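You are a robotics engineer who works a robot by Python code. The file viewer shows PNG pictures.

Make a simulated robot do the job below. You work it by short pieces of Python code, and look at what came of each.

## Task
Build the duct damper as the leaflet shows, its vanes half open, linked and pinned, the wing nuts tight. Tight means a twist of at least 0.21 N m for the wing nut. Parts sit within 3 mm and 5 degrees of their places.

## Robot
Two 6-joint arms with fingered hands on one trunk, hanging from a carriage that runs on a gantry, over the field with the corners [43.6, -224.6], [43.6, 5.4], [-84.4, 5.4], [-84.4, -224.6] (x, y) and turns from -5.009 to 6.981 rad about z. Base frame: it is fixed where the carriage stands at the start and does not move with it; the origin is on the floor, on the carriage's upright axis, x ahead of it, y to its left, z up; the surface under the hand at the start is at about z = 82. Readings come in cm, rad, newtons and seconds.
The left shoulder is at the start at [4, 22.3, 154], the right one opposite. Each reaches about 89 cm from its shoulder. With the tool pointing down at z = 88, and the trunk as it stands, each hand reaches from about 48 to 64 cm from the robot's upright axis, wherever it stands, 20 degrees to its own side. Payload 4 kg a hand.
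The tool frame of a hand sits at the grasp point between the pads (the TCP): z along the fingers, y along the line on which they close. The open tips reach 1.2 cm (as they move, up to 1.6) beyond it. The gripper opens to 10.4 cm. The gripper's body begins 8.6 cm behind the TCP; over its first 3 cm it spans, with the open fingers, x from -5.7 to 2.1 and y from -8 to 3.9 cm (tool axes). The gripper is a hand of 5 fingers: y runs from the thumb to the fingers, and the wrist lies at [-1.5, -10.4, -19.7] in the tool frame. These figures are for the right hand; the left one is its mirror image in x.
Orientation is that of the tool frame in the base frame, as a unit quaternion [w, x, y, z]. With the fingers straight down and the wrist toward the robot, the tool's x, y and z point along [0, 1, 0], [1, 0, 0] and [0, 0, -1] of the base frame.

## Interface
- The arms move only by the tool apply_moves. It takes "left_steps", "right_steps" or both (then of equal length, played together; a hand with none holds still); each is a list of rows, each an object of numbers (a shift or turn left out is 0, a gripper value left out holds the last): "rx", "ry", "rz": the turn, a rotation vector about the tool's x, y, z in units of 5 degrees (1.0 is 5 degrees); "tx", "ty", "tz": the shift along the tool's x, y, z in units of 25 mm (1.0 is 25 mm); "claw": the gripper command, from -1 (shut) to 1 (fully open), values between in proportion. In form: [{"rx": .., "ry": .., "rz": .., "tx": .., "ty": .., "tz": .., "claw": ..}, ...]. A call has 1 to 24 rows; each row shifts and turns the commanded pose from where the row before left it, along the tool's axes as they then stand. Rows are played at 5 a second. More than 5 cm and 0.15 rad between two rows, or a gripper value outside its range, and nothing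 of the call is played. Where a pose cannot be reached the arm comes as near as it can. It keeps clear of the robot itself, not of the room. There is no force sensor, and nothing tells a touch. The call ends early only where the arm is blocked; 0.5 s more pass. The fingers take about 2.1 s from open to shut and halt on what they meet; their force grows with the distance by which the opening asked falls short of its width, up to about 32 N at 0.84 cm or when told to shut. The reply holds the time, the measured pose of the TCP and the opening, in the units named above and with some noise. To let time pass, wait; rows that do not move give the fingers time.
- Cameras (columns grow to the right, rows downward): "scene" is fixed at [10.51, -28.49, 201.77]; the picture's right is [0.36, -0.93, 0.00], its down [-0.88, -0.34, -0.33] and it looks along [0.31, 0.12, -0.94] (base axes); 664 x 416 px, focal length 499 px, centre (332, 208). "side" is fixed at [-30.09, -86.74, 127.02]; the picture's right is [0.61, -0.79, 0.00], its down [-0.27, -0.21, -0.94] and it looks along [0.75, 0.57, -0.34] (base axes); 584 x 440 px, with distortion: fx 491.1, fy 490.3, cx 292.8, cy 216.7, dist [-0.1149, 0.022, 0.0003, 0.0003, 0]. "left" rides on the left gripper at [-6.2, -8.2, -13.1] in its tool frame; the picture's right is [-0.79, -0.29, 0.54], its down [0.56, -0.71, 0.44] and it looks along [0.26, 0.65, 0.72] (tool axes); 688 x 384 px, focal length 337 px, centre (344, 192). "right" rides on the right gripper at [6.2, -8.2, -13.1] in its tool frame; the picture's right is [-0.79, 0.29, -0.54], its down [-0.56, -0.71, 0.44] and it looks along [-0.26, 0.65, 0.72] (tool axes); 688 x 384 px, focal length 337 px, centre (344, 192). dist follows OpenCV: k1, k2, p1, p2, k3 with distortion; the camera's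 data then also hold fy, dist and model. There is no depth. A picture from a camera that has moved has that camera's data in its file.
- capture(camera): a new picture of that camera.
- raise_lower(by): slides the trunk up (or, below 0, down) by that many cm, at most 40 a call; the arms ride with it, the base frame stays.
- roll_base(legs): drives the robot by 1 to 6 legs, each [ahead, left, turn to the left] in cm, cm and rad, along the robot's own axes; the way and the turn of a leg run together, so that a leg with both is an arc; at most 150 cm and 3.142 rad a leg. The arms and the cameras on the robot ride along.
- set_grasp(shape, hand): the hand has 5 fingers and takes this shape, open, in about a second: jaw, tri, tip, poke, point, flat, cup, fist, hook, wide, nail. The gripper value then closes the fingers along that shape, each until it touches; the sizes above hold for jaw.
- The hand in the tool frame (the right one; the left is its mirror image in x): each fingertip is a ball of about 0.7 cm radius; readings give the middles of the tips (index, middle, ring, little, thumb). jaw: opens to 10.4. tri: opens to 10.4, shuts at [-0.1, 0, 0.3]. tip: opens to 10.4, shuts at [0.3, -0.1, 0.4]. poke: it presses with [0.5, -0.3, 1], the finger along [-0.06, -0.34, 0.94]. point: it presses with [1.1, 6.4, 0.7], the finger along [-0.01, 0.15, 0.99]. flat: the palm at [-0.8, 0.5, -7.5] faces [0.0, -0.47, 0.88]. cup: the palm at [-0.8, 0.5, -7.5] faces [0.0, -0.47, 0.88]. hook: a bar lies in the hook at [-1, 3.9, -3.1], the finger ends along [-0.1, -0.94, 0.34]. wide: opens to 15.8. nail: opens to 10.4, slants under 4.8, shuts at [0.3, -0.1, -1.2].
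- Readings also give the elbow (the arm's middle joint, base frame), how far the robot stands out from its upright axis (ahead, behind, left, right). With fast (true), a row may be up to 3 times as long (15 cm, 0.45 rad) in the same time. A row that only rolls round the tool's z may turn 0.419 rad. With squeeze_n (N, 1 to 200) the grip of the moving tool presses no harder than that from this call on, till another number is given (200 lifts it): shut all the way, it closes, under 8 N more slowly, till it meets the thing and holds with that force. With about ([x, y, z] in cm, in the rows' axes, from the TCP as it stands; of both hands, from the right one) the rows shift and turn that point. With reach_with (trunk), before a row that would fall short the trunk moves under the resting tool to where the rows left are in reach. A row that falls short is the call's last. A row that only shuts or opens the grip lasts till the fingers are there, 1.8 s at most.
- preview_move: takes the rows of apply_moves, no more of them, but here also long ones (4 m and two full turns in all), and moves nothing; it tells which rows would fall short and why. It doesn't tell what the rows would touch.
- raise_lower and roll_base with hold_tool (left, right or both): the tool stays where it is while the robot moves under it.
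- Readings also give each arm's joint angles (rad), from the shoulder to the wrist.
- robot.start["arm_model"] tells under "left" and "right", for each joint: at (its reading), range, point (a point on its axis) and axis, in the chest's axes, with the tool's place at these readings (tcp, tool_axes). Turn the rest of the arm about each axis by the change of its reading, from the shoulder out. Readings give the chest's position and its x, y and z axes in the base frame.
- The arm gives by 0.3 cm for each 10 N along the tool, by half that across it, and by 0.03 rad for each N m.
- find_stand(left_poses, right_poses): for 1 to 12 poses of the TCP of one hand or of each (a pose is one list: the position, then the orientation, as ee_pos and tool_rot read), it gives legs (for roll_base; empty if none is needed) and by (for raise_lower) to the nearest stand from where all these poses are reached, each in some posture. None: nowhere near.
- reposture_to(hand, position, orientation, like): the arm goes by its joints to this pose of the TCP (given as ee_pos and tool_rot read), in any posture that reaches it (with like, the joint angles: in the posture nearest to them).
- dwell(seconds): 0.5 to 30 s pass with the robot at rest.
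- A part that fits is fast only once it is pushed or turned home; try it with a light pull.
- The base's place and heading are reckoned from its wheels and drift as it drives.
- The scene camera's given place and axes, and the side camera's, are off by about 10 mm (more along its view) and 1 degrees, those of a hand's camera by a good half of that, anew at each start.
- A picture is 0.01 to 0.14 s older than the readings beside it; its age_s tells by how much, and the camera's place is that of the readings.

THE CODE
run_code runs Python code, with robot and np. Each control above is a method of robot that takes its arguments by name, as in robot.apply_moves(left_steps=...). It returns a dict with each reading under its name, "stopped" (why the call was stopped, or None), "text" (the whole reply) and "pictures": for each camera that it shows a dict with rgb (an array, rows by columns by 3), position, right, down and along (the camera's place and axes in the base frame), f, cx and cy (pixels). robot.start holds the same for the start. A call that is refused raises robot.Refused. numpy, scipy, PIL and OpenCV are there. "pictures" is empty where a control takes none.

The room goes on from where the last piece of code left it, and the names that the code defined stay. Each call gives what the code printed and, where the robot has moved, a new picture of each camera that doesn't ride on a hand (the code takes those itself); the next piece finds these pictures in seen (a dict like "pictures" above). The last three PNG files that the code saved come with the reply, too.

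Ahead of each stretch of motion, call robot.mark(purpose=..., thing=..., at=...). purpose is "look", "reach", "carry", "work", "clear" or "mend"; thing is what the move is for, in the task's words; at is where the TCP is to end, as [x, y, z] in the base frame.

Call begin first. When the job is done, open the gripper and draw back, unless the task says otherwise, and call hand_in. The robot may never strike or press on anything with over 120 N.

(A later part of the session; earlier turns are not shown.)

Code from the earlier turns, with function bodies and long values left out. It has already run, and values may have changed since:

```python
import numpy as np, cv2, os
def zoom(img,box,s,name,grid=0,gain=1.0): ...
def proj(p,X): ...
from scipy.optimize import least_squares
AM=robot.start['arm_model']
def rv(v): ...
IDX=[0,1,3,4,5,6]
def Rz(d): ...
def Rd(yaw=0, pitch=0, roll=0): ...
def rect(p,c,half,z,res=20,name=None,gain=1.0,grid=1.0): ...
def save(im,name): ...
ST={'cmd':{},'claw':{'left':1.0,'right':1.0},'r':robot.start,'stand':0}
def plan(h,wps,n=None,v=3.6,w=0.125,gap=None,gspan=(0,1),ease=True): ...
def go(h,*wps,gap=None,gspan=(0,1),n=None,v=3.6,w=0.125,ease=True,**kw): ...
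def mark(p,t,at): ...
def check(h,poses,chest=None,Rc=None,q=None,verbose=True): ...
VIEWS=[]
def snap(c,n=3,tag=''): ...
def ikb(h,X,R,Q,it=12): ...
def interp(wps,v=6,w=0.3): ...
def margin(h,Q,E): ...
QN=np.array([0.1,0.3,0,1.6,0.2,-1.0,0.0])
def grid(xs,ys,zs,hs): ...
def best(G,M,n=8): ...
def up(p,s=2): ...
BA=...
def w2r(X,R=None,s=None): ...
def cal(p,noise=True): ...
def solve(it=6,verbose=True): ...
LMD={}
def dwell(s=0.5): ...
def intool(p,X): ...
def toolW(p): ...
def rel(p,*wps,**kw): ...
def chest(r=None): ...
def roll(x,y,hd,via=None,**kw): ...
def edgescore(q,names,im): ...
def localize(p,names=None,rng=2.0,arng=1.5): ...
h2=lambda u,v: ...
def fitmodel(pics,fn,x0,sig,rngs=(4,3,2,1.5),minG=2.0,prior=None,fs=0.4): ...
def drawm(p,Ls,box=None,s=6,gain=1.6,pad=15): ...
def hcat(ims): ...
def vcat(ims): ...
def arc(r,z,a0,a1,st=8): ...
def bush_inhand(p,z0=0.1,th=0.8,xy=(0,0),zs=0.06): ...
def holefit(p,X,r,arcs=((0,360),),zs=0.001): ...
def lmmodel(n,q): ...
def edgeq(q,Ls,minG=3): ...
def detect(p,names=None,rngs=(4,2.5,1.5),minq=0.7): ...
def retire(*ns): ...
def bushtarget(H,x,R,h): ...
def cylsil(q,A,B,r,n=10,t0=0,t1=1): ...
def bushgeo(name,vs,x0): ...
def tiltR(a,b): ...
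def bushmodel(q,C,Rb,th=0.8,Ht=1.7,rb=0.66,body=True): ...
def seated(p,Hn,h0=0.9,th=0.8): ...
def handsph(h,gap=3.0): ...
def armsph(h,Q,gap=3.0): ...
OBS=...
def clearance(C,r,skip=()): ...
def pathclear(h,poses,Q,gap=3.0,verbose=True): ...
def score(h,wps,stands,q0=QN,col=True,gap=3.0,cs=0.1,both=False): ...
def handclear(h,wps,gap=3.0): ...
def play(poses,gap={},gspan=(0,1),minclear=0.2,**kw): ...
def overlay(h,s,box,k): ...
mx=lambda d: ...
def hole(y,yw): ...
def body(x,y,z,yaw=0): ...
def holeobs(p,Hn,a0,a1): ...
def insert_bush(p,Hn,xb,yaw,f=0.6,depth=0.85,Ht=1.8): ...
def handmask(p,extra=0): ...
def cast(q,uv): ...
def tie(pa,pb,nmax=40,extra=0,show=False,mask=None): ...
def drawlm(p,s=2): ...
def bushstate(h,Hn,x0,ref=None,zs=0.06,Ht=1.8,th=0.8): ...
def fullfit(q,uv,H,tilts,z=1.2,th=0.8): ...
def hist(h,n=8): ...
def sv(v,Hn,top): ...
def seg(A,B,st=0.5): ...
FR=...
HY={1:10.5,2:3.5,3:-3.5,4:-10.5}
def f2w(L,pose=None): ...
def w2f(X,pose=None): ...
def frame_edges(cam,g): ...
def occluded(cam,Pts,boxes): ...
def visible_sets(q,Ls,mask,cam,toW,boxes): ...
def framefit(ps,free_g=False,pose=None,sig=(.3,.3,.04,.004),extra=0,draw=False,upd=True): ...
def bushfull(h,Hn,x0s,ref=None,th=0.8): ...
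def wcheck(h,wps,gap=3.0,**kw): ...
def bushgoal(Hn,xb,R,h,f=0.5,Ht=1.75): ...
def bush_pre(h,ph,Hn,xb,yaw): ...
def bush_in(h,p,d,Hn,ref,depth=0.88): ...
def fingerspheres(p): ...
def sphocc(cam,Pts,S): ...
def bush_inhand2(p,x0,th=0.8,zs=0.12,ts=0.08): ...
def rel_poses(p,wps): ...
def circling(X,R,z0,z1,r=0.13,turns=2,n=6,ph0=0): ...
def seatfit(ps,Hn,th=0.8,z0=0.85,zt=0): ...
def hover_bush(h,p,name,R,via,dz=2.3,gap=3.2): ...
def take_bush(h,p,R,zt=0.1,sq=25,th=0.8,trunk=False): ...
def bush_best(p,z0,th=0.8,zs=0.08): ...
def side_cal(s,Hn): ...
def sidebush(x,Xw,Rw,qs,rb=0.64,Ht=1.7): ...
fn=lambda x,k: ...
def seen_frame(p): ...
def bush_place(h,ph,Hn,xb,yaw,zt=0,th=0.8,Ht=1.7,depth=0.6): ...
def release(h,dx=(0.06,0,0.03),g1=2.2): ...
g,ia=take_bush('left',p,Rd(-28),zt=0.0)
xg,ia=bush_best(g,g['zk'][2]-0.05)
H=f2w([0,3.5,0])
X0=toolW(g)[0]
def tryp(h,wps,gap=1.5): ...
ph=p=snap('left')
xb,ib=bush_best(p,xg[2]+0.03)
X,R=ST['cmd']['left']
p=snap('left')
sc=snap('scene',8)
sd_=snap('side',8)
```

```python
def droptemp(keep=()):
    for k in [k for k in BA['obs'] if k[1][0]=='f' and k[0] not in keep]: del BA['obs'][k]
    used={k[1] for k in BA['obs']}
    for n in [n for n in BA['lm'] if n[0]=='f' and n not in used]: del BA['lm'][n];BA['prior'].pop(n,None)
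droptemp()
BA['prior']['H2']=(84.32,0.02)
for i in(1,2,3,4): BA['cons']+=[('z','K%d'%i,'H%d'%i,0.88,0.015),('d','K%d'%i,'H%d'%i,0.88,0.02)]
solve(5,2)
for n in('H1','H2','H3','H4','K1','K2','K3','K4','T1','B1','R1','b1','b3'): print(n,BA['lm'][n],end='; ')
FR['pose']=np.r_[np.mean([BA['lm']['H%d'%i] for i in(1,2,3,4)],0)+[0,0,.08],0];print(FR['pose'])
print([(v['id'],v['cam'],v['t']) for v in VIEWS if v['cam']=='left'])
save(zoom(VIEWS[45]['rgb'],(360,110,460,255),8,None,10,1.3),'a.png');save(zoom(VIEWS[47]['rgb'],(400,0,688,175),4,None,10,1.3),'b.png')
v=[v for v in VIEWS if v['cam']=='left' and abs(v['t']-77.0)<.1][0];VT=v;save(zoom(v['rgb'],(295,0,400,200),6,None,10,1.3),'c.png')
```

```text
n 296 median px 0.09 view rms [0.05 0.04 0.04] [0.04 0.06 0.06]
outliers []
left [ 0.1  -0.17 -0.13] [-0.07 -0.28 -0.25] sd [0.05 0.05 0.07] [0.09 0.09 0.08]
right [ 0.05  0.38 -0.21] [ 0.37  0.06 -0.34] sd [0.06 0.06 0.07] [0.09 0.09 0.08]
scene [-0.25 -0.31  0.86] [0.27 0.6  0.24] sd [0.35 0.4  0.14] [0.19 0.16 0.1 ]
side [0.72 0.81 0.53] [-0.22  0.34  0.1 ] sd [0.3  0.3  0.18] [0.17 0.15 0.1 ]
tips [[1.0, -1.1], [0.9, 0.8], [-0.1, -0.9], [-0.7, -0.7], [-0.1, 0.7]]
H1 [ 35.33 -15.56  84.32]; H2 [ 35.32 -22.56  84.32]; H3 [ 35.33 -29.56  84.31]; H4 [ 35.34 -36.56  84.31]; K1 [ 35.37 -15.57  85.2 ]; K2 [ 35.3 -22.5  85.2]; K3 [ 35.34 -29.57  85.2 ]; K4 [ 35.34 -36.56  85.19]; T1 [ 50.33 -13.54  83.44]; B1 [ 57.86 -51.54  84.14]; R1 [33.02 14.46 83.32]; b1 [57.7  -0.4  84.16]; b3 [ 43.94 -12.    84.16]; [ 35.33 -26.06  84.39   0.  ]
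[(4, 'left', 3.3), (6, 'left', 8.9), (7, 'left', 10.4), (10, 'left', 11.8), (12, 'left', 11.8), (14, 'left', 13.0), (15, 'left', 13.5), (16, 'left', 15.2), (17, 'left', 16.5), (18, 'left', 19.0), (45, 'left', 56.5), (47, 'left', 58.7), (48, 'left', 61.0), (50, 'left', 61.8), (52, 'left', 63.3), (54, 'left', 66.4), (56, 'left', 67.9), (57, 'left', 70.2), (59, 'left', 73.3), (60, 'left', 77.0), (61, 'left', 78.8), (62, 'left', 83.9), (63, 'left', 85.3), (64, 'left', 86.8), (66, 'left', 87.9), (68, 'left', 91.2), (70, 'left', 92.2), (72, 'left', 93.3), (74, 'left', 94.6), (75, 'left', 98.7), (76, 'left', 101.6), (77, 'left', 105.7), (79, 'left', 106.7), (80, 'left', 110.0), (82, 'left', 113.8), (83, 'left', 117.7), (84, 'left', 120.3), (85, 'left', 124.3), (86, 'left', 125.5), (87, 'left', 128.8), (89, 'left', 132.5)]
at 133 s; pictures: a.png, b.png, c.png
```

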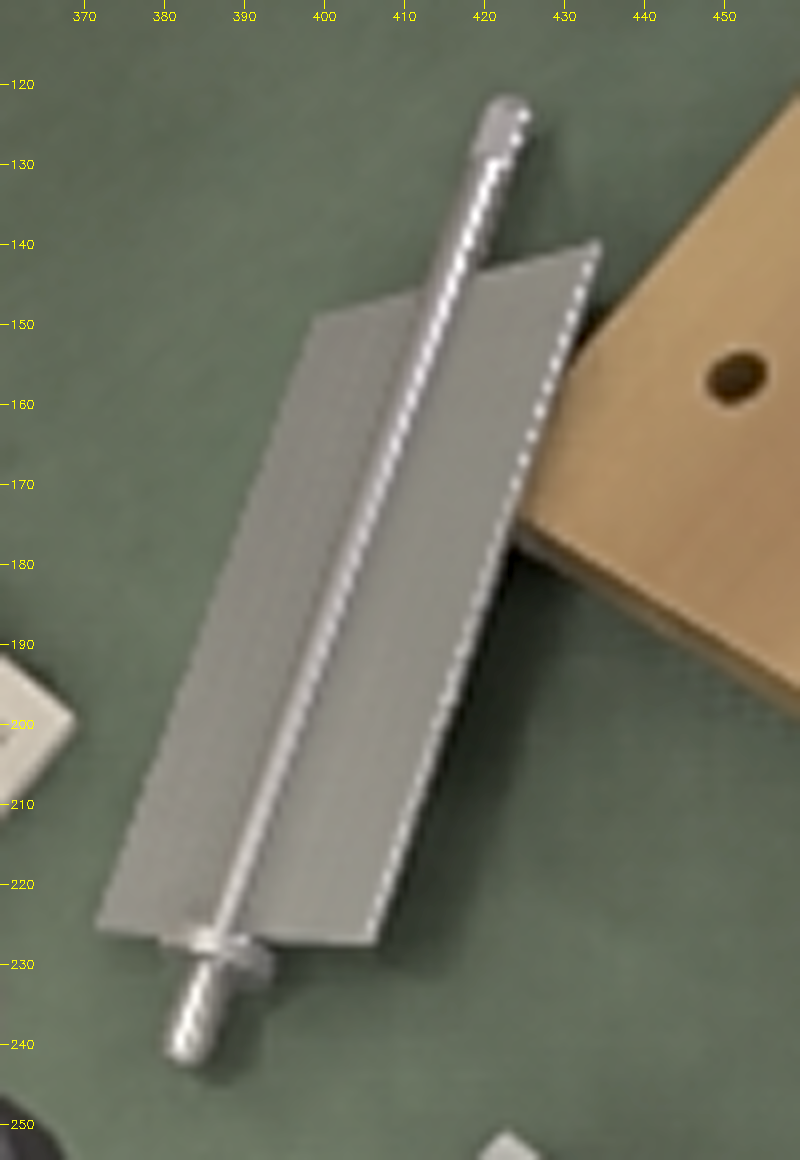

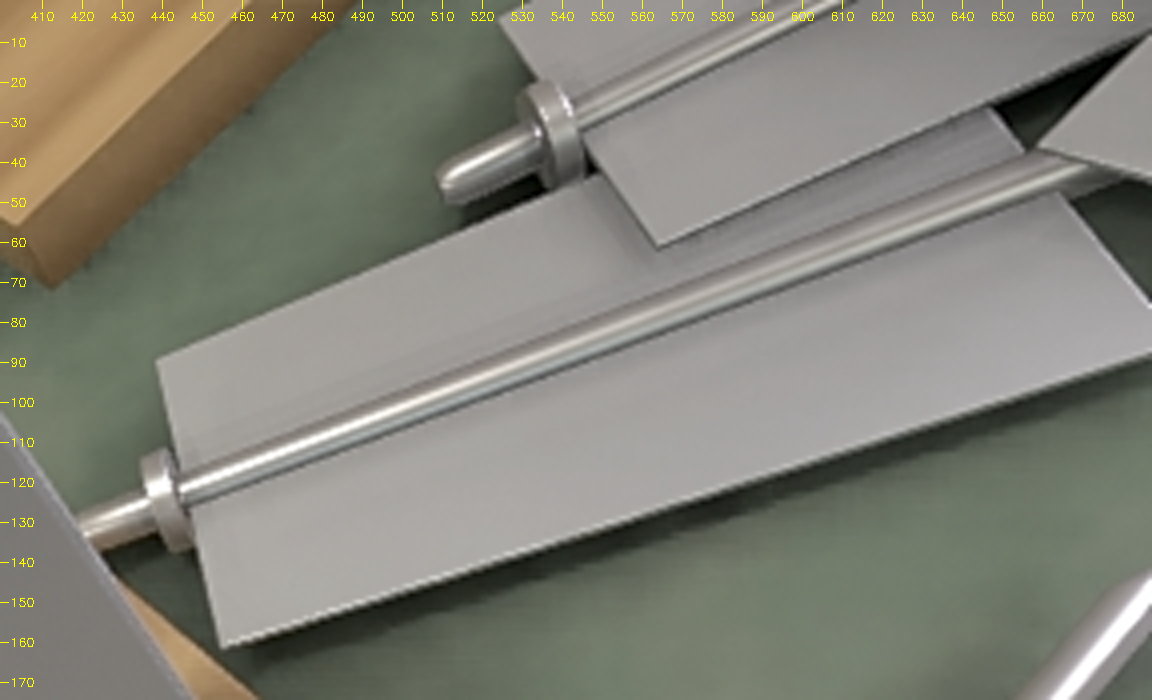

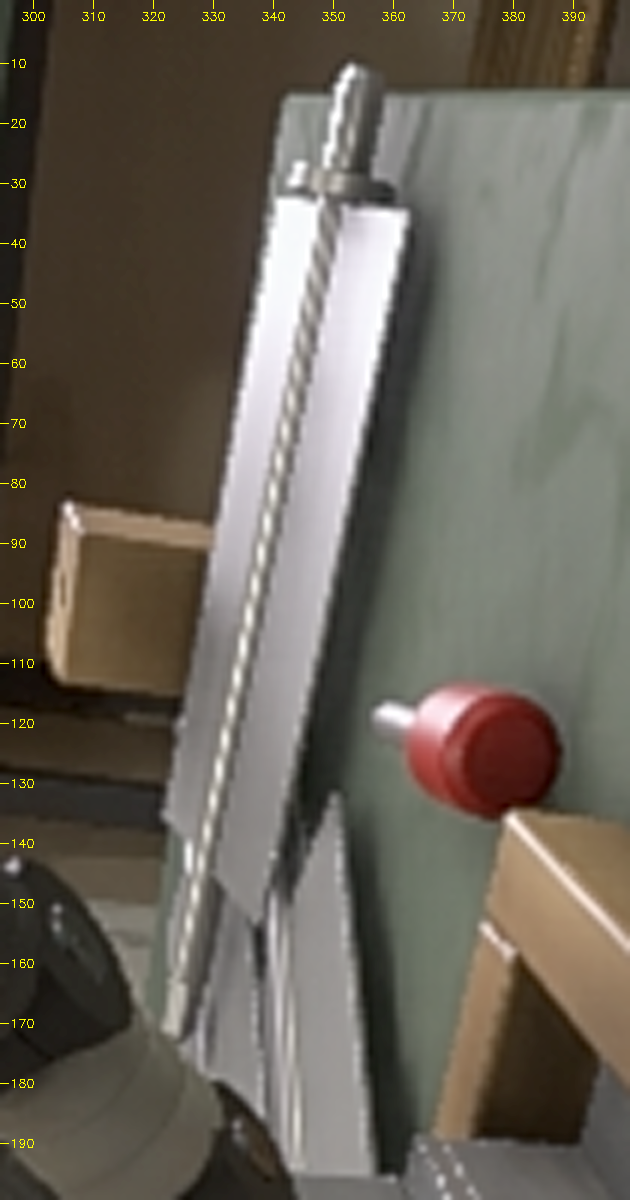

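```python
qS=cal(sc);qD=cal(sd_);Q_={i:cal(VIEWS[i]) for i in(8,45,47,60)}
S_=lambda x,y:proj(qS,[x,y,83.0])
# a: bottom corner on +x_v, b: bottom corner on -x_v, c: top -x_v, d: top +x_v ; x_v = left of the top direction seen from above
VO={'v1':[(qS,dict(a=S_(61.6,-38.8),b=S_(56.7,-41.7),c=S_(61.9,-52.6),d=S_(66.5,-49.3),tip=S_(58.3,-38.3),top=S_(65.7,-54.3))),(Q_[45],dict(a=(371.3,225.2),b=(406.3,227.4),c=(434.3,139.8),d=(398.6,149),tip=(382.3,242.3),top=(423.3,121.7))),(Q_[8],dict(a=(276.7,178.3),b=(296.3,211.3),c=(360,201),d=(338.3,173.5),tip=(272.5,195)))],
'v2':[(qS,dict(a=S_(23.4,-56.6),b=S_(23.5,-63.7),c=S_(35.6,-63.5),d=S_(35.4,-56.4),tip=S_(21.4,-60.2),top=S_(39.1,-59.9))),(Q_[60],dict(b=(340.3,32.3),a=(362.5,34.3),d=(337.5,153.3),c=(321.7,136),tip=(353.5,10.3),top=(323.3,172.3))),(qD,dict(a=(343.7,353),b=(385,365.5),tip=(357.8,366),top=(406.5,310.5))),(Q_[47],dict(d=(658.5,36.7)))],
'v3':[(qS,dict(a=S_(44.3,-56.2),b=S_(38.3,-53.3),d=S_(39.0,-66.8),tip=S_(42.2,-52.8),top=S_(34.6,-68.7))),(Q_[45],dict(a=(599.3,183.3),b=(655,244),tip=(600,222))),(Q_[47],dict(b=(564,60.7),tip=(509.5,46))),(qD,dict(a=(401.8,294),d=(449,327.8),tip=(379.7,292.8),top=(449,345.5)))],
'v4':[(qS,dict(a=S_(43.9,-47.7),b=S_(37.8,-44.7),c=S_(32.1,-54.7))),(Q_[47],dict(a=(438.5,89.3),b=(455,161),d=(647,26.3))),(Q_[45],dict(a=(544.3,255.3),b=(589,330),tip=(539,296.5))),(qD,dict(b=(328.3,289.5),a=(359.8,282),c=(361.7,323.6)))]}
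def vpts(g): w,L,s,t=g;return dict(a=[w,0,0],b=[-w,0,0],c=[-w,0,L],d=[w,0,L],tip=[0,0,-s],top=[0,0,L+t])
def vR(az): u=np.array([np.cos(np.radians(az)),np.sin(np.radians(az)),0]);x=np.cross([0,0,1],u);return np.c_[x,np.cross(u,x),u]
V0={'v1':([59.1,-40.2,83.2],-65),'v2':([23.4,-60.2,83],0),'v3':([41.3,-54.7,83],-116),'v4':([40.8,-46.2,83],-120)}
def unpack(z): return {n:(z[4+6*i:7+6*i],rv(z[7+6*i:10+6*i])@vR(V0[n][1])) for i,n in enumerate(V0)}
def rs(z):
    Pz=vpts(z[:4]);out=[]
    for n,(X,R) in unpack(z).items():
        for q,d in VO[n]:
            for k_,uv in d.items(): out+=list((proj(q,X+R@Pz[k_])-uv)*(0.6 if k_ in('tip','top') else 1))
    return np.array(out)
so=least_squares(rs,np.r_[3.4,12,2,3.7,np.concatenate([np.r_[V0[n][0],0,0,0] for n in V0])],loss='soft_l1',f_scale=0.7);print(so.x[:4],np.abs(so.fun).mean(),np.abs(so.fun).max())
VP=unpack(so.x);Pz=vpts(so.x[:4])
for n,(X,R) in VP.items(): print(n,'az %.1f el %.1f roll %.1f'%(np.degrees(np.arctan2(R[1,2],R[0,2])),np.degrees(np.arcsin(R[2,2])),np.degrees(np.arcsin(R[2,0]))),{k_:(X+R@v).round(2).tolist() for k_,v in Pz.items()})
```

```text
[ 3.39 12.06  2.1   3.54] 0.5556523624585561 11.428621436273943
v1 az -64.5 el -0.6 roll -19.8 {'a': [61.8, -38.75, 82.33], 'b': [56.06, -41.51, 84.62], 'c': [61.25, -52.4, 84.49], 'd': [66.99, -49.64, 82.2], 'tip': [58.03, -38.24, 83.5], 'top': [65.64, -54.21, 83.31]}
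v2 az 1.9 el 1.9 roll -6.7 {'a': [23.09, -56.77, 82.75], 'b': [23.28, -63.49, 83.54], 'c': [35.33, -63.1, 83.93], 'd': [35.13, -56.38, 83.14], 'tip': [21.09, -60.2, 83.07], 'top': [38.76, -59.63, 83.65]}
v3 az -115.5 el -1.8 roll -1.1 {'a': [44.16, -56.11, 83.07], 'b': [38.05, -53.2, 83.2], 'c': [32.86, -64.08, 82.82], 'd': [38.97, -66.99, 82.69], 'tip': [42.01, -52.76, 83.2], 'top': [34.4, -68.72, 82.64]}
v4 az -119.4 el -8.0 roll -1.7 {'a': [43.58, -47.68, 83.16], 'b': [37.68, -44.38, 83.37], 'c': [31.81, -54.78, 81.69], 'd': [37.72, -58.08, 81.49], 'tip': [41.65, -44.22, 83.56], 'top': [33.04, -59.48, 81.09]}
at 133 s; pictures: none, as the robot has not moved
```

```python
VO['v4'][1][1].pop('d')
so=least_squares(rs,so.x,loss='soft_l1',f_scale=0.7);print(so.x[:4],np.abs(so.fun).mean(),np.abs(so.fun).max())
VP=unpack(so.x)
lib=r'''
VG=dict(w=3.39,L=12.03,s=2.1,t=3.55,r=0.39,rc=0.8,hc=0.4)
def vane_edges(q,X,R,g=None,parts='bsct',zmax=None):
    g=g or VG;w,L,s,t,r,rc,hc=[g[k] for k in('w','L','s','t','r','rc','hc')];W=lambda P_:np.asarray(P_,float)@R.T+X;E=[]
    zm=L if zmax is None else min(L,zmax)
    if 'b' in parts:
        E+=[W(seg([sx*w,0,.3],[sx*w,0,L-.3],.4)[:int(29*zm/L)]) for sx in(1,-1)]+[W(seg([sx*1.3,0,z],[sx*(w-.2),0,z],.3)) for sx in(1,-1) for z in((0,L) if zmax is None else (0,))]
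    if 's' in parts: E+=cylsil(q,W([0,0,-hc-.35]),W([0,0,-s+.6]),r,5)
    if 'c' in parts: E+=cylsil(q,W([0,0,-hc+.05]),W([0,0,-.05]),rc,3)
    if 't' in parts: E+=cylsil(q,W([0,0,L+.4]),W([0,0,L+t-1.2]),r,8)
    return E
def vdesc(X,R): return 'az %.1f el %.1f roll %.1f tip %s top %s'%(np.degrees(np.arctan2(R[1,2],R[0,2])),np.degrees(np.arcsin(R[2,2])),np.degrees(np.arcsin(R[2,0])),X+R@[0,0,-VG['s']],X+R@[0,0,VG['L']+VG['t']])
def vanefit(qs,X,R,parts='bsct',sig=(.3,.3,.3,.03,.03,.03),rngs=(3,2,1.5),masks=None,zmax=None,c=6.0):
    C=X+R[:,2]*c
    def pose(x): R2=rv(x[3:6])@R;return C+x[:3]-R2[:,2]*c,R2
    keep=[]
    for k,q in enumerate(qs):
        kk=[]
        for Lr in vane_edges(q,X,R,None,parts,zmax):
            uv=proj(q,Lr);Hh,Ww=q['rgb'].shape[:2];ok=((Lr-q['position'])@q['along']>3)&(uv[:,0]>4)&(uv[:,0]<Ww-5)&(uv[:,1]>4)&(uv[:,1]<Hh-5)
            if masks and masks[k] is not None: ok&=~masks[k][np.clip(uv[:,1],0,Hh-1).astype(int),np.clip(uv[:,0],0,Ww-1).astype(int)]
            ok&=~occluded(q['position'],Lr,[OBS[n] for n in('postL','postR','block')])
            kk.append(np.where(ok)[0] if ok.sum()>2 else None)
        keep.append(kk)
    use=[k for k in range(len(qs)) if any(i is not None for i in keep[k])];qs=[qs[k] for k in use];keep=[keep[k] for k in use]
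    fn=lambda x,k:[Lr[i] for Lr,i in zip(vane_edges(qs[k],*pose(x),None,parts,zmax),keep[k]) if i is not None]
    x,sd,e=fitmodel(qs,fn,np.zeros(6),sig,rngs=rngs,minG=1.5)
    print(vdesc(*pose(x)),'sd',sd[:3],np.degrees(sd[3:]),'rms %.2f'%e,'q',[round(float(edgeq(q,fn(x,k),2)),2) for k,q in enumerate(qs)])
    ims=[]
    for k,q in enumerate(qs):
        uv=proj(q,np.vstack(fn(x,k)));ims.append(drawm(q,fn(x,k),s=int(np.clip(520/(np.ptp(uv,axis=0).max()+30),1,8)),gain=1.3))
    return pose(x),ims
'''
open('lib15.py','w').write(lib); exec(lib)
IM={}
for n,vs in dict(v1=[45,8,5],v2=[60,47],v3=[45,47,60],v4=[45,47,54,60]).items():
    print(n,end=' ');VP[n],IM[n]=vanefit([qS,qD]+[cal(VIEWS[i]) for i in vs],*VP[n],masks=[None,None]+[handmask(VIEWS[i]) if i!=60 else None for i in vs])
save(vcat([hcat(IM['v2'][:3]),hcat(IM['v4'][2:5])]),'a.png')
```

```text
[ 3.4  11.97  2.1   3.58] 0.365211859261064 1.447247729902415
v1 az -64.6 el -0.4 roll -19.4 tip [ 57.93 -38.19  83.58] top [ 65.51 -54.16  83.45] sd [0.02 0.01 0.03] [0.18 0.16 0.14] rms 0.33 q [0.81, 0.46, 0.78, 0.93, 0.84]
v2 az 1.8 el 2.0 roll -7.0 tip [ 21.08 -60.23  83.02] top [ 38.74 -59.68  83.63] sd [0.01 0.01 0.01] [0.17 0.1  0.12] rms 0.33 q [0.81, 0.74, 0.81, 0.25]
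v3 az -115.0 el -1.9 roll -0.3 tip [ 42.01 -52.77  83.13] top [ 34.55 -68.79  82.54] sd [0.01 0.01 0.01] [0.14 0.21 0.13] rms 0.34 q [0.78, 0.65, 0.88, 0.61, 0.34]
v4 az -118.8 el -2.2 roll 0.9 tip [ 41.75 -44.14  83.2 ] top [ 33.23 -59.61  82.51] sd [0.01 0.01 0.01] [0.14 0.12 0.1 ] rms 0.33 q [0.65, 0.63, 0.75, 0.61, 0.6, 0.43]
at 133 s; pictures: a.png
```

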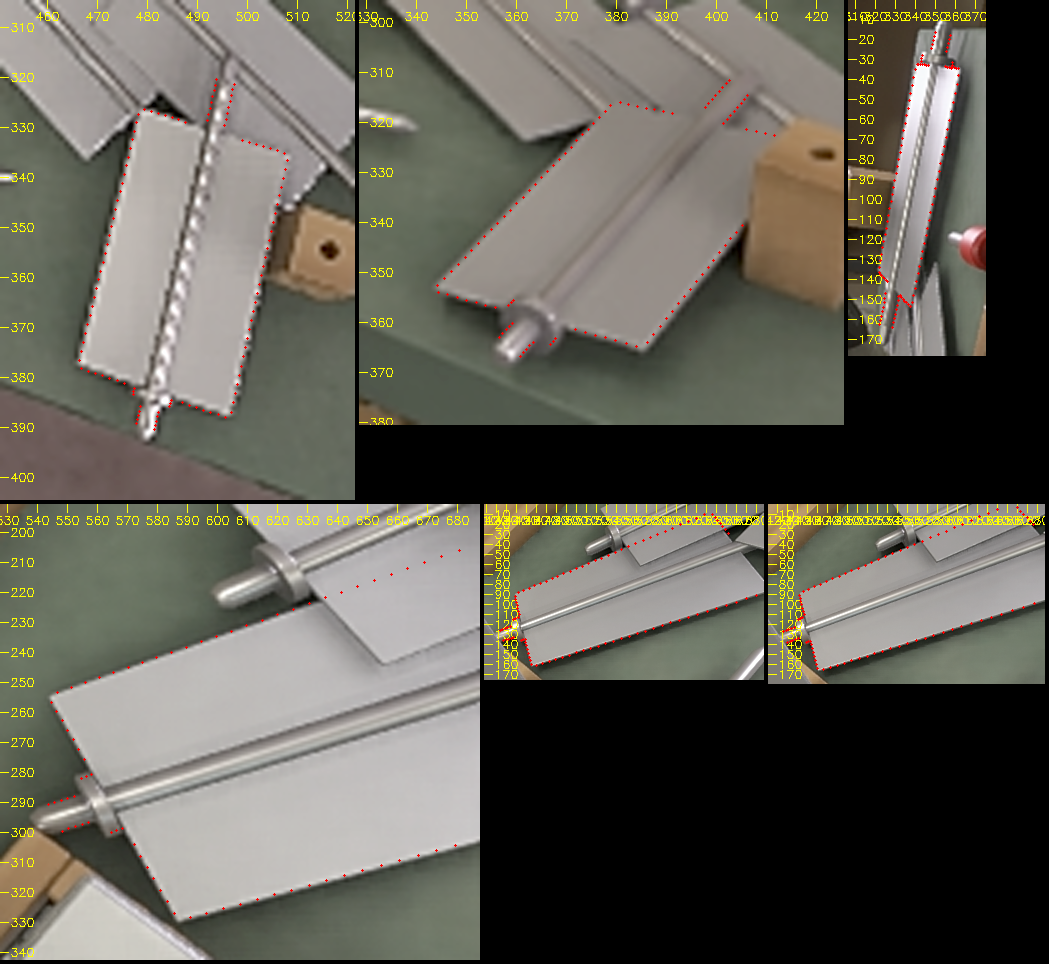

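```python
LB=BA['lm']['LBL'];ux=BA['lm']['LBR']-LB;Wd=np.linalg.norm(ux);ux/=Wd;uy=BA['lm']['LTL']-LB;uy-=ux*(uy@ux);Ht_=np.linalg.norm(uy);uy/=Ht_;print(Wd,Ht_)
def leaf(v,x0,x1,y0,y1,res=50):
    q=cal(v);xs=np.arange(x0,x1,1/res);ys=np.arange(y1,y0,-1/res);Xg,Yg=np.meshgrid(xs,ys);uv=proj(q,LB+Xg.reshape(-1,1)*ux+Yg.reshape(-1,1)*uy).astype(np.float32)
    return cv2.remap(v['rgb'],uv[:,0].reshape(Xg.shape),uv[:,1].reshape(Xg.shape),cv2.INTER_CUBIC)
save(vcat([hcat([leaf(VIEWS[83],11,26,1,10),leaf(VIEWS[8],11,26,1,10)]),hcat([leaf(VIEWS[75],1,11,9.5,18.5),leaf(VIEWS[77],26,41,1,10)])]),'a.png')
save(hcat([leaf(VIEWS[47],20,41,9,28,36),leaf(VIEWS[89],1,22,9,28,36)]),'b.png')
```

```text
42.19070638699105 30.127123636416787
at 133 s; pictures: a.png, b.png
```

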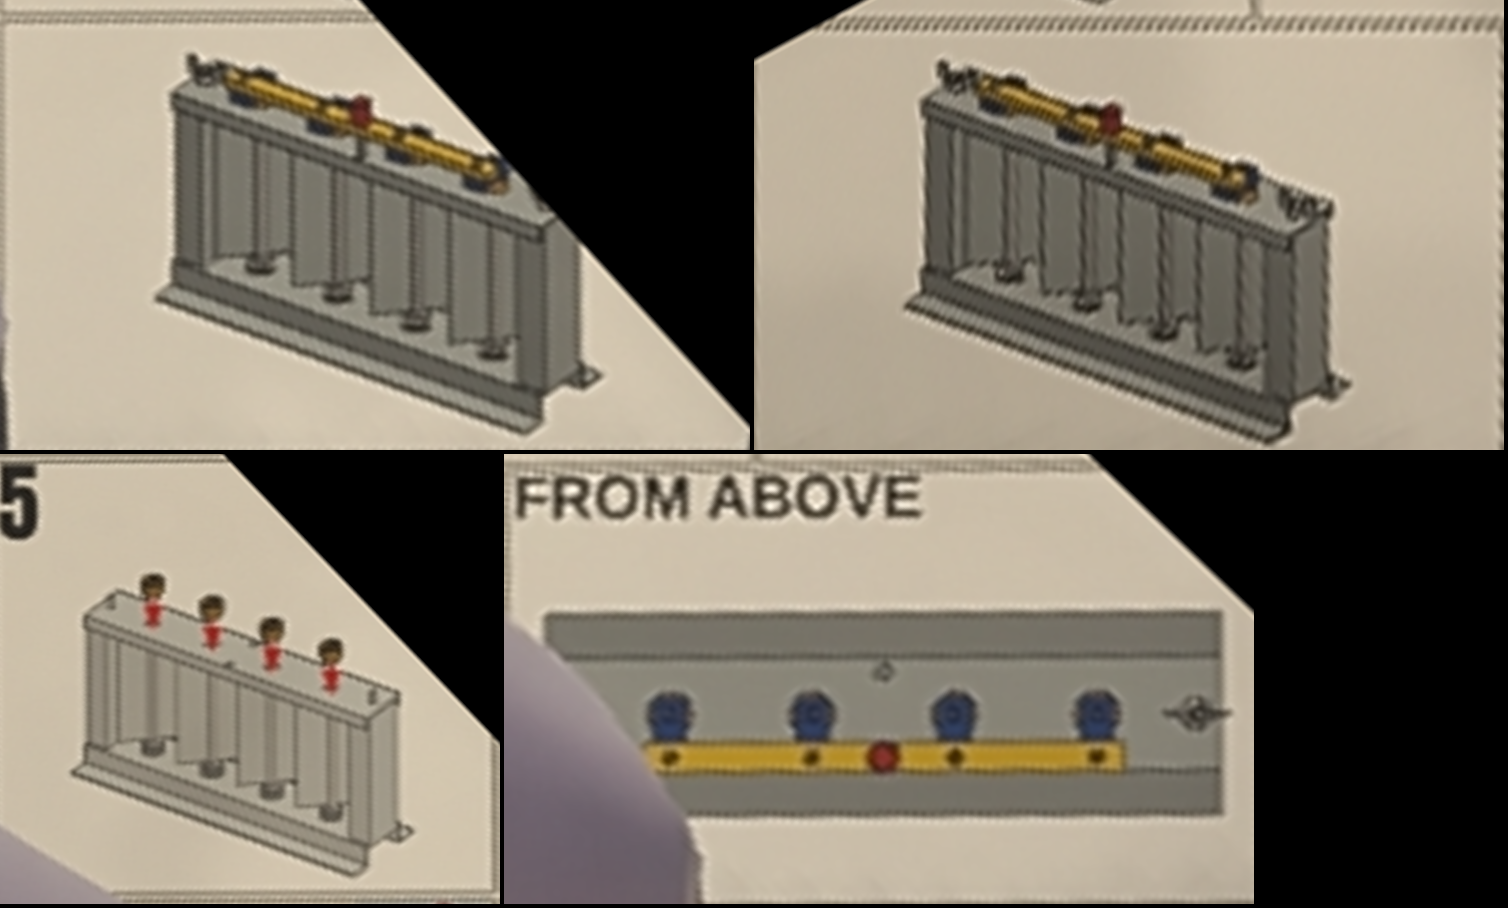

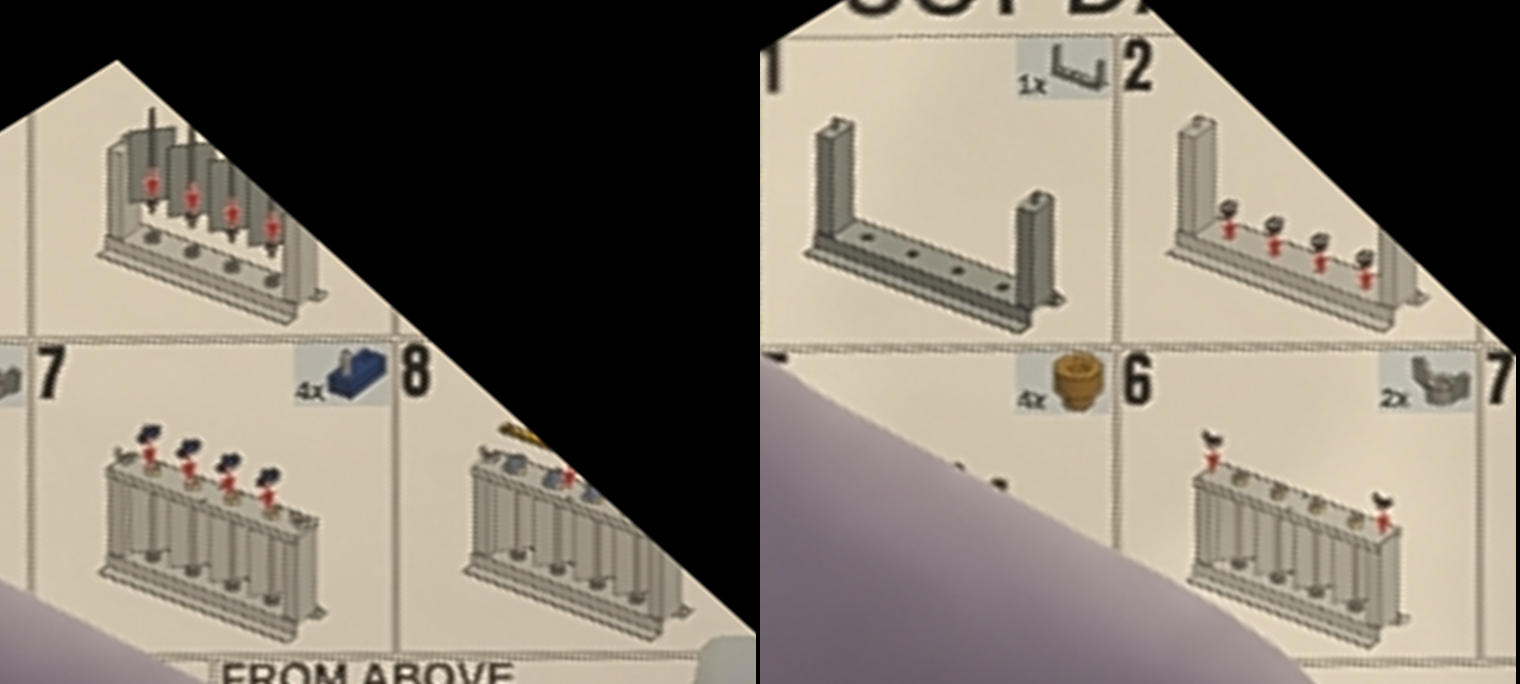

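```python
VG.update(w=3.4,L=12.0,s=2.1,t=3.6,rc=0.9,hc=0.5)
def Rh(beta):
    b=np.radians(beta);z=np.array([np.cos(b),np.sin(b),0]);x=np.array([0,0,-1.]);return np.c_[x,np.cross(z,x),z]
GP=VG['L']+1.95
def pickpose(X,R,up=0.0):
    u=R[:,2];x=-u;y=np.cross([0,0,-1.],x);y/=np.linalg.norm(y);Rt=np.c_[x,y,np.cross(x,y)]
    return X+u*GP-Rt@[0,0,0.36+up],Rt
TIP=np.array([GP+VG['s'],0,0.36])
def upright(Xp,Rp,beta,tipend,n=4,lift0=0.8):
    """poses from the pick to the vane hanging upright; the tip is kept clear"""
    tip0=Xp+Rp@TIP;u=-Rp[:,0];az=np.degrees(np.arctan2(u[1],u[0]));el=np.degrees(np.arcsin(u[2]));out=[]
    for k in range(1,n+1):
        f=k/n;g=max(0,(f-0.2)/0.8);R=Rz((beta-az)*g)@rv(np.cross(u,[0,0,1])/np.linalg.norm(np.cross(u,[0,0,1]))*np.radians((90-el)*f))@Rp
        tip=tip0+(np.array(tipend)-tip0)*g;tip[2]=tip0[2]+lift0*min(1,f*4)+(tipend[2]-tip0[2]-lift0)*min(1,f*1.3);out.append((tip-R@TIP,R))
    return out
def vanepath(n,beta,tipend):
    Xp,Rp=pickpose(*VP[n]);return [(Xp+[0,0,8],Rp),(Xp,Rp)]+upright(Xp,Rp,beta,tipend,6)
G=grid(range(-24,13,4),range(-108,-64,4),(138,144,150),(-20,-10,0,10,20))
for n,te in dict(v2=(26,-58,89),v3=(30,-58,89),v4=(30,-54,89),v1=(42,-54,89)).items():
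    print(n);best(G,score('left',vanepath(n,-25,te),G,gap=1.5),4)
G2=grid(range(-32,1,4),range(-76,-24,4),(138,144,150),(-10,0,10))
for hn,b in((4,-25),(2,-25),(1,10)):
    K=f2w([0,HY[hn],.8]);w=[(K+d-Rh(b)@TIP,Rh(b)) for d in([-8,0,4],[0,0,1],[0,0,-1.6])];print(hn,handclear('left',w,2));best(G2,score('left',w,G2,gap=1.5),4)
```

```text
v2
[  -8. -104.  144.   20.] 0.01
[  -8. -108.  144.   20.] -0.01
[  -8. -108.  138.   20.] -0.02
[  -4. -104.  144.   20.] -0.02
v3
[ -20. -104.  138.   20.] 0.07
[ -16. -104.  138.   20.] 0.04
[ -12. -100.  150.   20.] 0.04
[ -16. -100.  138.   20.] 0.04
v4
[-20. -96. 138.  20.] 0.09
[-12. -92. 138.  20.] 0.09
[-16. -92. 138.  20.] 0.08
[-16. -96. 138.  20.] 0.07
v1
[  12. -108.  144.    0.] 0.1
[  12. -108.  150.  -20.] -0.02
[  8. -92. 138.  20.] -0.03
[  0. -84. 138.  10.] -0.05
4 (1.62, 8, 9, 'postR')
[-12. -76. 150. -10.] 0.42
[-12. -72. 150. -10.] 0.41
[-16. -76. 144. -10.] 0.39
[-16. -76. 150. -10.] 0.38
2 (4.99, 8, 7, 'postL')
[-16. -76. 150. -10.] 0.49
[  0. -76. 150.  10.] 0.47
[ -8. -76. 150.   0.] 0.46
[ -4. -76. 150.   0.] 0.45
1 (0.64, 8, 5, 'postL')
[-20. -72. 150. -10.] 0.67
[-16. -76. 150. -10.] 0.65
[-16. -72. 150. -10.] 0.64
[-16. -68. 150. -10.] 0.64
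at 133 s; pictures: none, as the robot has not moved
```

```python
import inspect
ps=snap('scene');pd=snap('side');pl=snap('left');pr=snap('right')
save(up(ps,2),'a.png') if False else None
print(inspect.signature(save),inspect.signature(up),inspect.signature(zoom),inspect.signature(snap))
from PIL import Image
Image.fromarray(up(ps,2)).save('a.png');Image.fromarray(up(pd,2)).save('b.png');Image.fromarray(vcat([pl['rgb'],pr['rgb']])).save('c.png')
```

```text
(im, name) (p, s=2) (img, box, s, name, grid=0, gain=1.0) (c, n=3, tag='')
at 133 s; pictures: a.png, b.png, c.png
```

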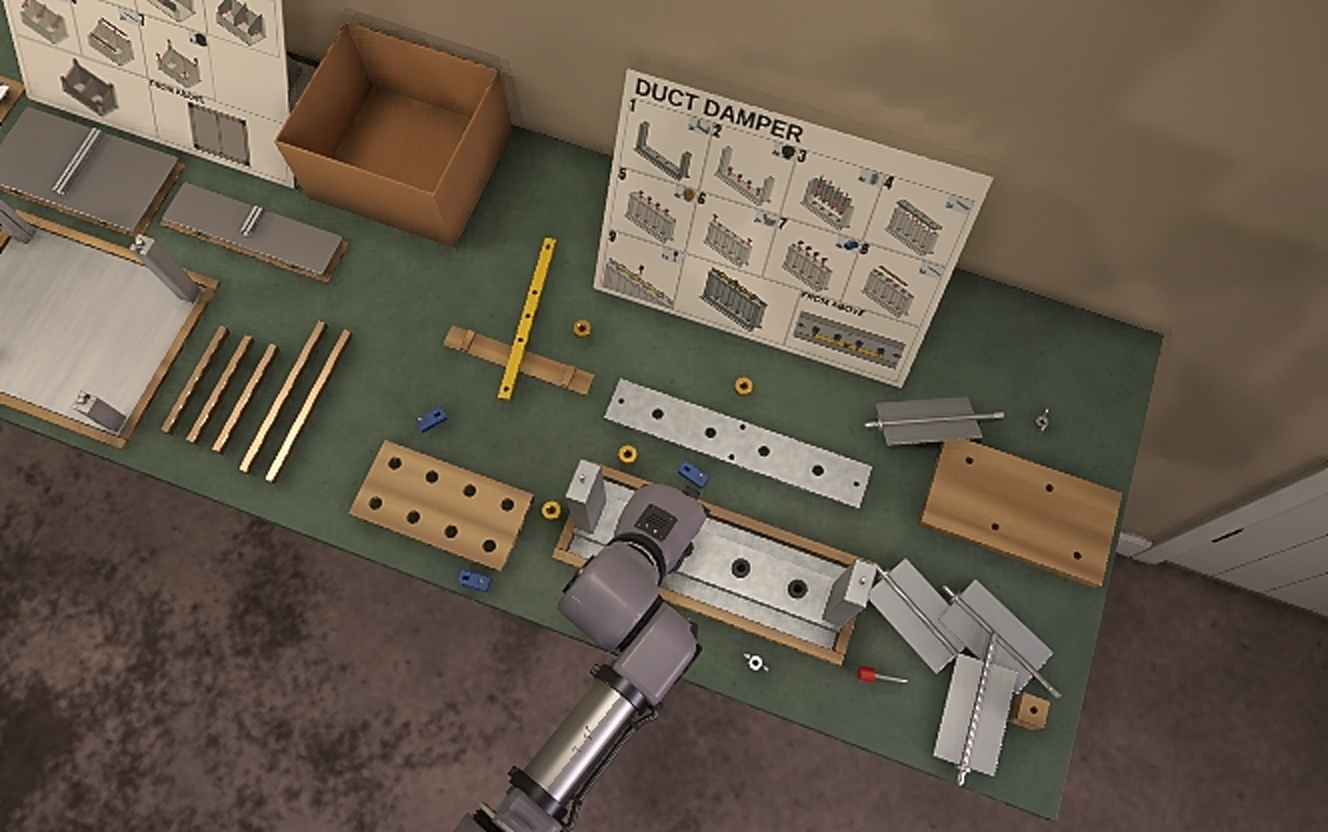

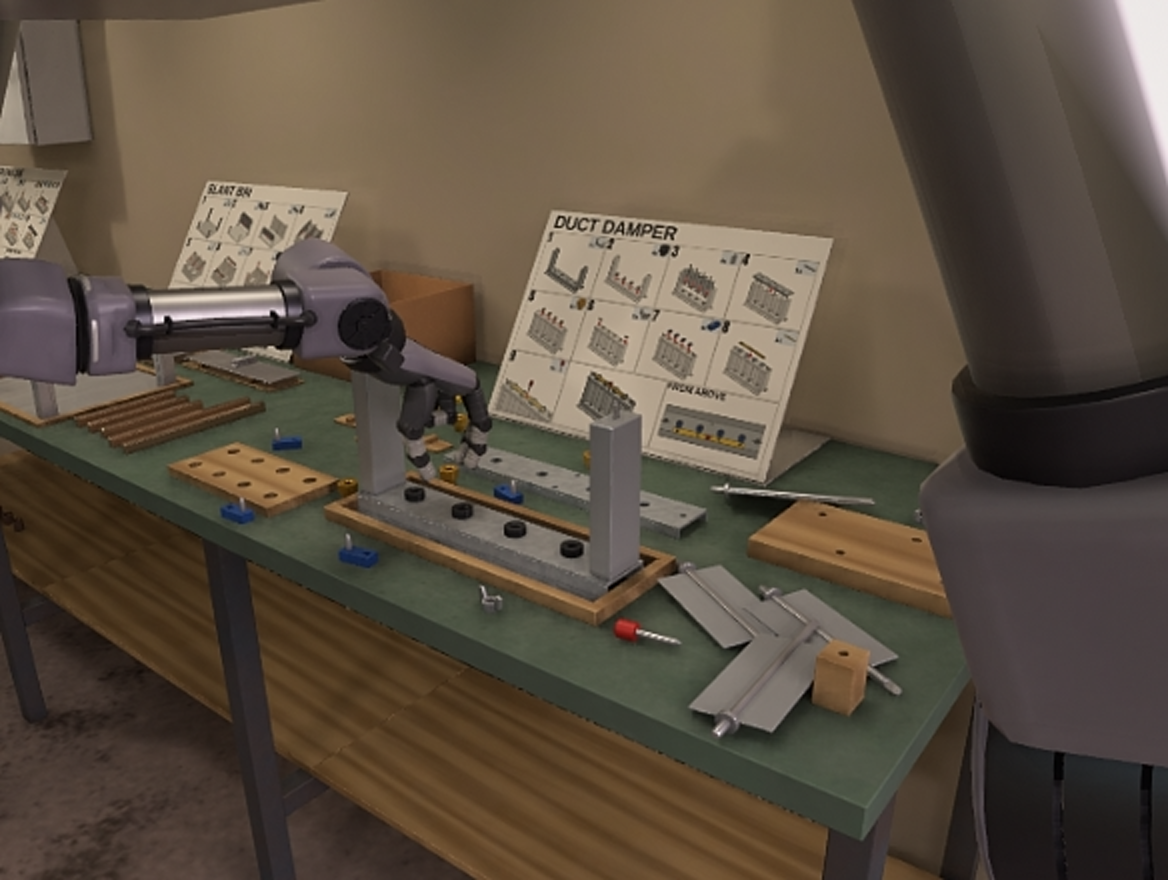

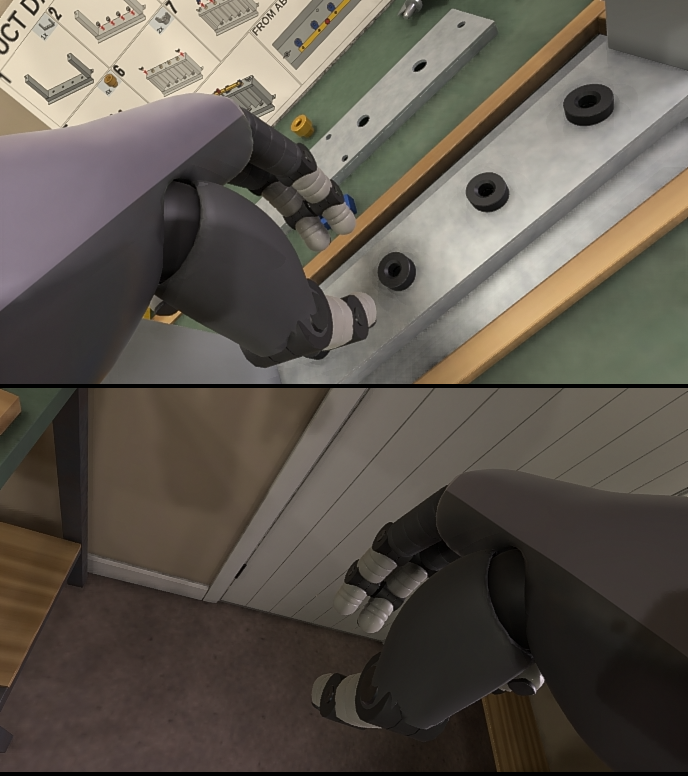

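```python
import time
print(IDX);print(np.array(AM['left']['range']));print(GP,TIP, ST['r']['left_fingertips'])
def joints(h,wps,st,q0=QN):
    st=np.array(st,float);Rc=Rz(st[3]);Q=q0[None].copy();out=[]
    for k,(X,R) in enumerate(interp(wps)):
        Q,E=ikb(h,(Rc.T@(np.array(X)-st[:3]))[None],(Rc.T@R)[None],Q,25 if k==0 else 6);out.append(np.r_[Q[0],E[0],margin(h,Q,E)[0]])
    return np.array(out)
for n in VP: print(n,vdesc(*VP[n]))
Xp,Rp=pickpose(*VP['v2' if 'v2' in VP else 2]);print(Xp,Rp)
k2='v2' if 'v2' in VP else 2
print(joints('left',vanepath(k2,-25,[27,-60,89]),(-8,-104,144,20)))
```

```text
[0, 1, 3, 4, 5, 6]
[[-1.15  2.97]
 [-0.4   2.57]
 [ 0.    0.  ]
 [ 0.03  2.51]
 [-2.86  2.86]
 [-2.01  2.01]
 [-3.    3.  ]]
13.95 [16.05  0.    0.36] [[-0.76, 2.38, 0.41], [1.01, 2.3, 0.44], [2.68, -0.76, -5.52], [4.19, -0.95, -6.22], [0.01, -2.36, 0.33]]
v1 az -64.6 el -0.4 roll -19.4 tip [ 57.93 -38.19  83.58] top [ 65.52 -54.18  83.45]
v2 az 1.8 el 2.0 roll -7.0 tip [ 21.08 -60.23  83.02] top [ 38.76 -59.68  83.63]
v3 az -115.0 el -1.9 roll -0.3 tip [ 42.01 -52.77  83.13] top [ 34.54 -68.81  82.53]
v4 az -118.8 el -2.2 roll 0.9 tip [ 41.75 -44.14  83.2 ] top [ 33.22 -59.63  82.51]
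[ 37.1  -59.73  83.93] [[-1.   -0.03  0.03]
 [-0.03  1.    0.  ]
 [-0.03  0.   -1.  ]]
[[ 0.44 -0.19  0.    0.99 -0.82 -1.31  1.5   0.    0.01]
 [ 0.46 -0.18  0.    0.82 -0.84 -1.21  1.61  0.    0.02]
 [ 0.52 -0.16  0.    0.59 -0.88 -1.09  1.75  0.    0.04]
 [ 0.27 -0.17  0.    1.14 -0.81 -1.07  1.64  0.    0.03]
 [ 0.09 -0.18  0.    1.48 -0.72 -0.92  1.56  0.    0.02]
 [-0.06 -0.15  0.    1.71 -0.52 -0.72  1.5   0.    0.05]
 [-0.2  -0.04  0.    1.86 -0.25 -0.51  1.47  0.    0.16]
 [-0.3   0.11  0.    1.89  0.07 -0.22  1.46  0.    0.07]
 [-0.37  0.46  0.    1.94  1.67  0.03  0.33  0.62 -0.06]]
at 133 s; pictures: none, as the robot has not moved
```

```python
print(np.array(AM['right']['range']));print(ST['r']['right_joint angles'],ST['r']['right_fingertips']);print(robot.start['text'][:1500])
def Rh(beta,s=1):
    b=np.radians(beta);z=np.array([np.cos(b),np.sin(b),0]);x=np.array([0,0,-1.*s]);return np.c_[x,np.cross(z,x),z]
Xp,Rp=pickpose(*VP['v4']);print(Xp,Rp)
for st in [(-10,-25,144,-10),(-10,-25,130,-10)]:
    print(joints('right',vanepath('v4',-25,[27,-50,89]),st))
```

```text
[[-1.15  2.97]
 [-0.4   2.57]
 [ 0.    0.  ]
 [ 0.03  2.51]
 [-2.86  2.86]
 [-2.01  2.01]
 [-3.    3.  ]]
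[0.051, 0.351, 0.0, 2.128, 0.187, -1.529, 0.333] [[0.83, 2.42, 0.45], [-0.93, 2.27, 0.43], [-2.66, -0.82, -5.51], [-4.2, -1.0, -6.17], [-0.01, -2.4, 0.37]]
clock: 0.0
left_ee_pos: [59.34, 42.44, 108.21]
left_tool_rot: [0.0, 0.708, 0.707, 0.0]
left_finger_gap: 10.38
left_shape: jaw
left_fingertips: [[-1.17, 5.8, 0.25], [1.05, 5.89, 0.36], [3.16, 5.91, 0.0], [5.54, 5.47, -1.82], [-0.04, -5.93, 0.21]]
left_joint angles: [0.37, 0.367, 0.0, 1.384, 0.393, -1.122, -0.073]
left_elbow: [18.35, 34.89, 125.2]
right_ee_pos: [37.4, -35.89, 120.59]
right_tool_rot: [-0.001, 0.707, 0.708, -0.001]
right_finger_gap: 10.36
right_shape: jaw
right_fingertips: [[1.15, 5.82, 0.34], [-0.91, 5.96, 0.36], [-3.11, 5.95, 0.01], [-5.49, 5.53, -1.81], [-0.02, -5.92, 0.3]]
right_joint angles: [-0.527, 1.162, 0.0, 2.459, 0.414, -1.089, 0.932]
right_elbow: [-0.38, -53.82, 140.94]
trunk travel left (down, up): [-71.3, 8.7]
robot x, y, heading: [-0.27, -0.14, 0.005]
stands out: [66.8, 9.4, 48.7, 61.9]
chest position: [-0.14, -0.08, 154.08]
chest axes: [[1.0, 0.0, 0.0], [0.0, 1.0, 0.0], [0.0, 0.0, 1.0]]
[ 34.01 -58.2   82.94] [[ 0.48  0.88  0.02]
 [ 0.88 -0.48  0.03]
 [ 0.04  0.   -1.  ]]
[[ 0.02 -0.13  0.    1.63 -0.32 -1.03  0.38  0.    0.07]
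 [ 0.02 -0.12  0.    1.5  -0.33 -0.9   0.43  0.    0.08]
 [ 0.04 -0.1   0.    1.34 -0.36 -0.77  0.5   0.    0.1 ]
 [ 0.07 -0.23  0.    1.42 -0.71 -0.98  0.45  0.   -0.03]
 [ 0.09 -0.26  0.    1.45 -0.77 -0.99  0.27  0.   -0.06]
 [ 0.1  -0.28  0.    1.48 -0.82 -0.98  0.08  0.   -0.08]
 [ 0.07 -0.32  0.    1.54 -0.88 -0.88 -0.12  0.   -0.12]
 [ 0.03 -0.36  0.    1.59 -0.89 -0.79 -0.35  0.   -0.16]
 [-0.06 -0.4   0.    1.68 -0.87 -0.63 -0.59  0.78 -0.08]
 [-0.14 -0.4   0.    1.78 -0.72 -0.49 -0.96  3.1  -0.31]
 [-0.26 -0.4   0.    1.95 -0.25 -0.4  -1.59  4.55 -0.46]
 [-0.37 -0.4   0.    2.12  0.29 -0.45 -2.18  2.92 -0.29]
 [-0.5  -0.3   0.    2.21  0.82 -0.45 -2.56  0.   -0.1 ]
 [-0.59 -0.01  0.    2.23  1.41 -0.39 -2.98  0.    0.03]]
[[ 0.13 -0.19  0.    1.98 -0.33 -1.46  0.23  0.    0.01]
 [ 0.08 -0.17  0.    1.9  -0.32 -1.34  0.27  0.    0.03]
 [ 0.04 -0.15  0.    1.81 -0.31 -1.22  0.31  0.    0.05]
 [ 0.14 -0.33  0.    1.8  -0.69 -1.34  0.15  0.   -0.13]
 [ 0.18 -0.36  0.    1.8  -0.75 -1.32 -0.05  0.   -0.16]
 [ 0.21 -0.39  0.    1.81 -0.8  -1.3  -0.25  0.   -0.19]
 [ 0.19 -0.4   0.    1.86 -0.84 -1.2  -0.48  2.78 -0.28]
 [ 0.17 -0.4   0.    1.92 -0.83 -1.11 -0.75  5.45 -0.54]
 [ 0.1  -0.4   0.    2.03 -0.78 -0.96 -1.07  9.79 -0.98]
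 [ 0.04 -0.4   0.    2.15 -0.64 -0.88 -1.49 13.6  -1.36]
 [-0.07 -0.4   0.    2.33 -0.32 -0.87 -2.02 15.74 -1.57]
 [-0.19 -0.4   0.    2.47  0.02 -0.96 -2.34 12.89 -1.29]
 [-0.4  -0.4   0.    2.51  0.43 -0.93 -2.41  5.78 -0.58]
 [-0.57 -0.31  0.    2.51  0.79 -0.8  -2.49  6.32 -0.63]]
at 133 s; pictures: none, as the robot has not moved
```

```python
GP=VG['L']+1.75
ZB=85.7
def inspose(Hn,beta,dz=0):
    R=Rh(beta);return f2w([0,HY[Hn],0])*[1,1,0]+[0,0,ZB+GP+dz]-R@[0,0,0.36],R
QH=np.array([0.,0.3,0,1.8,-0.3,-0.6,-1.2])
def insway(Hn,beta):
    X,R=inspose(Hn,beta);return [(X+[-7,0,3.5],R),(X+[0,0,3.5],R),(X,R)]
G=grid(range(-40,5,4),range(-70,20,5),(112,120,128,136,144),(-20,-10,0,10,20,30,40))
for b in(-60,-45,-25,0):
    t=time.time();M=score('right',insway(3,b),G,QH);print('beta',b,time.time()-t)
    for z in (112,120,128,136,144):
        m=np.where(G[:,2]==z,M,-9);i=m.argmax();print(G[i],round(m[i],2),joints('right',insway(3,b),G[i],QH)[-1])
```

```text
beta -60 4.090547323226929
[-36.  15. 112.  10.] 0.56 [ 0.41  0.44  0.    1.63 -0.54 -0.75 -0.73  0.    0.6 ]
[-40.   5. 120.  20.] 0.6 [ 0.29  0.43  0.    1.5  -0.9  -0.75 -0.33  0.    0.6 ]
[-40.   0. 128.  30.] 0.71 [ 0.07  0.53  0.    1.44 -1.08 -0.86  0.06  0.    0.71]
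[-40.  -5. 136.  40.] 0.76 [-0.07  0.56  0.    1.29 -1.19 -0.98  0.37  0.    0.76]
[-36.   0. 144.  40.] 0.73 [-0.18  0.55  0.    1.12 -1.38 -0.96  0.7   0.    0.75]
beta -45 3.9350783824920654
[-40.   5. 112.  10.] 0.46 [ 0.48  0.26  0.    1.65 -0.31 -0.65 -1.09  0.    0.46]
[-40. -10. 120.  30.] 0.48 [ 0.13  0.43  0.    1.73 -0.83 -0.77 -0.4   0.    0.62]
[-40. -15. 128.  40.] 0.59 [-0.06  0.53  0.    1.61 -1.07 -0.86  0.04  0.    0.71]
[-36. -10. 136.  40.] 0.7 [-0.26  0.57  0.    1.51 -1.28 -0.85  0.42  0.    0.7 ]
[-36.  -5. 144.  40.] 0.65 [-0.26  0.57  0.    1.2  -1.56 -0.8   0.84  0.    0.65]
beta -25 3.932694673538208
[-40.  10. 112.   0.] 0.5 [ 0.6   0.34  0.    1.6   0.68 -0.65 -1.84  0.    0.5 ]
[-32.  15. 120. -10.] 0.47 [ 0.47  0.28  0.    1.62  0.96 -0.62 -2.15  0.    0.47]
[-36. -20. 128.  40.] 0.44 [-0.27  0.62  0.    1.78 -1.11 -0.62  0.16  0.    0.47]
[-32. -15. 136.  40.] 0.5 [-0.46  0.67  0.    1.64 -1.5  -0.66  0.69  0.    0.51]
[-28. -15. 144.  40.] 0.51 [-0.44  0.52  0.    1.45 -1.88 -0.68  0.98  0.    0.53]
beta 0 3.7485947608947754
[-40.   5. 112.   0.] 0.65 [ 0.68  0.49  0.    1.47  1.45 -0.89 -2.34  0.    0.66]
[-36.   0. 120.   0.] 0.54 [ 0.44  0.41  0.    1.64  1.4  -0.77 -2.37  0.    0.61]
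[-36.  15. 128.  10.] 0.49 [ 0.34  0.74  0.    0.79 -0.69  1.   -0.3   0.    0.49]
[  0.  15. 136. -20.] 0.67 [-0.14  0.56  0.    1.37 -0.84  1.13 -0.34  0.    0.76]
[-12.  15. 144.   0.] 0.66 [-0.14  0.59  0.    1.01 -0.51  1.11 -0.67  0.    0.71]
at 133 s; pictures: none, as the robot has not moved
```

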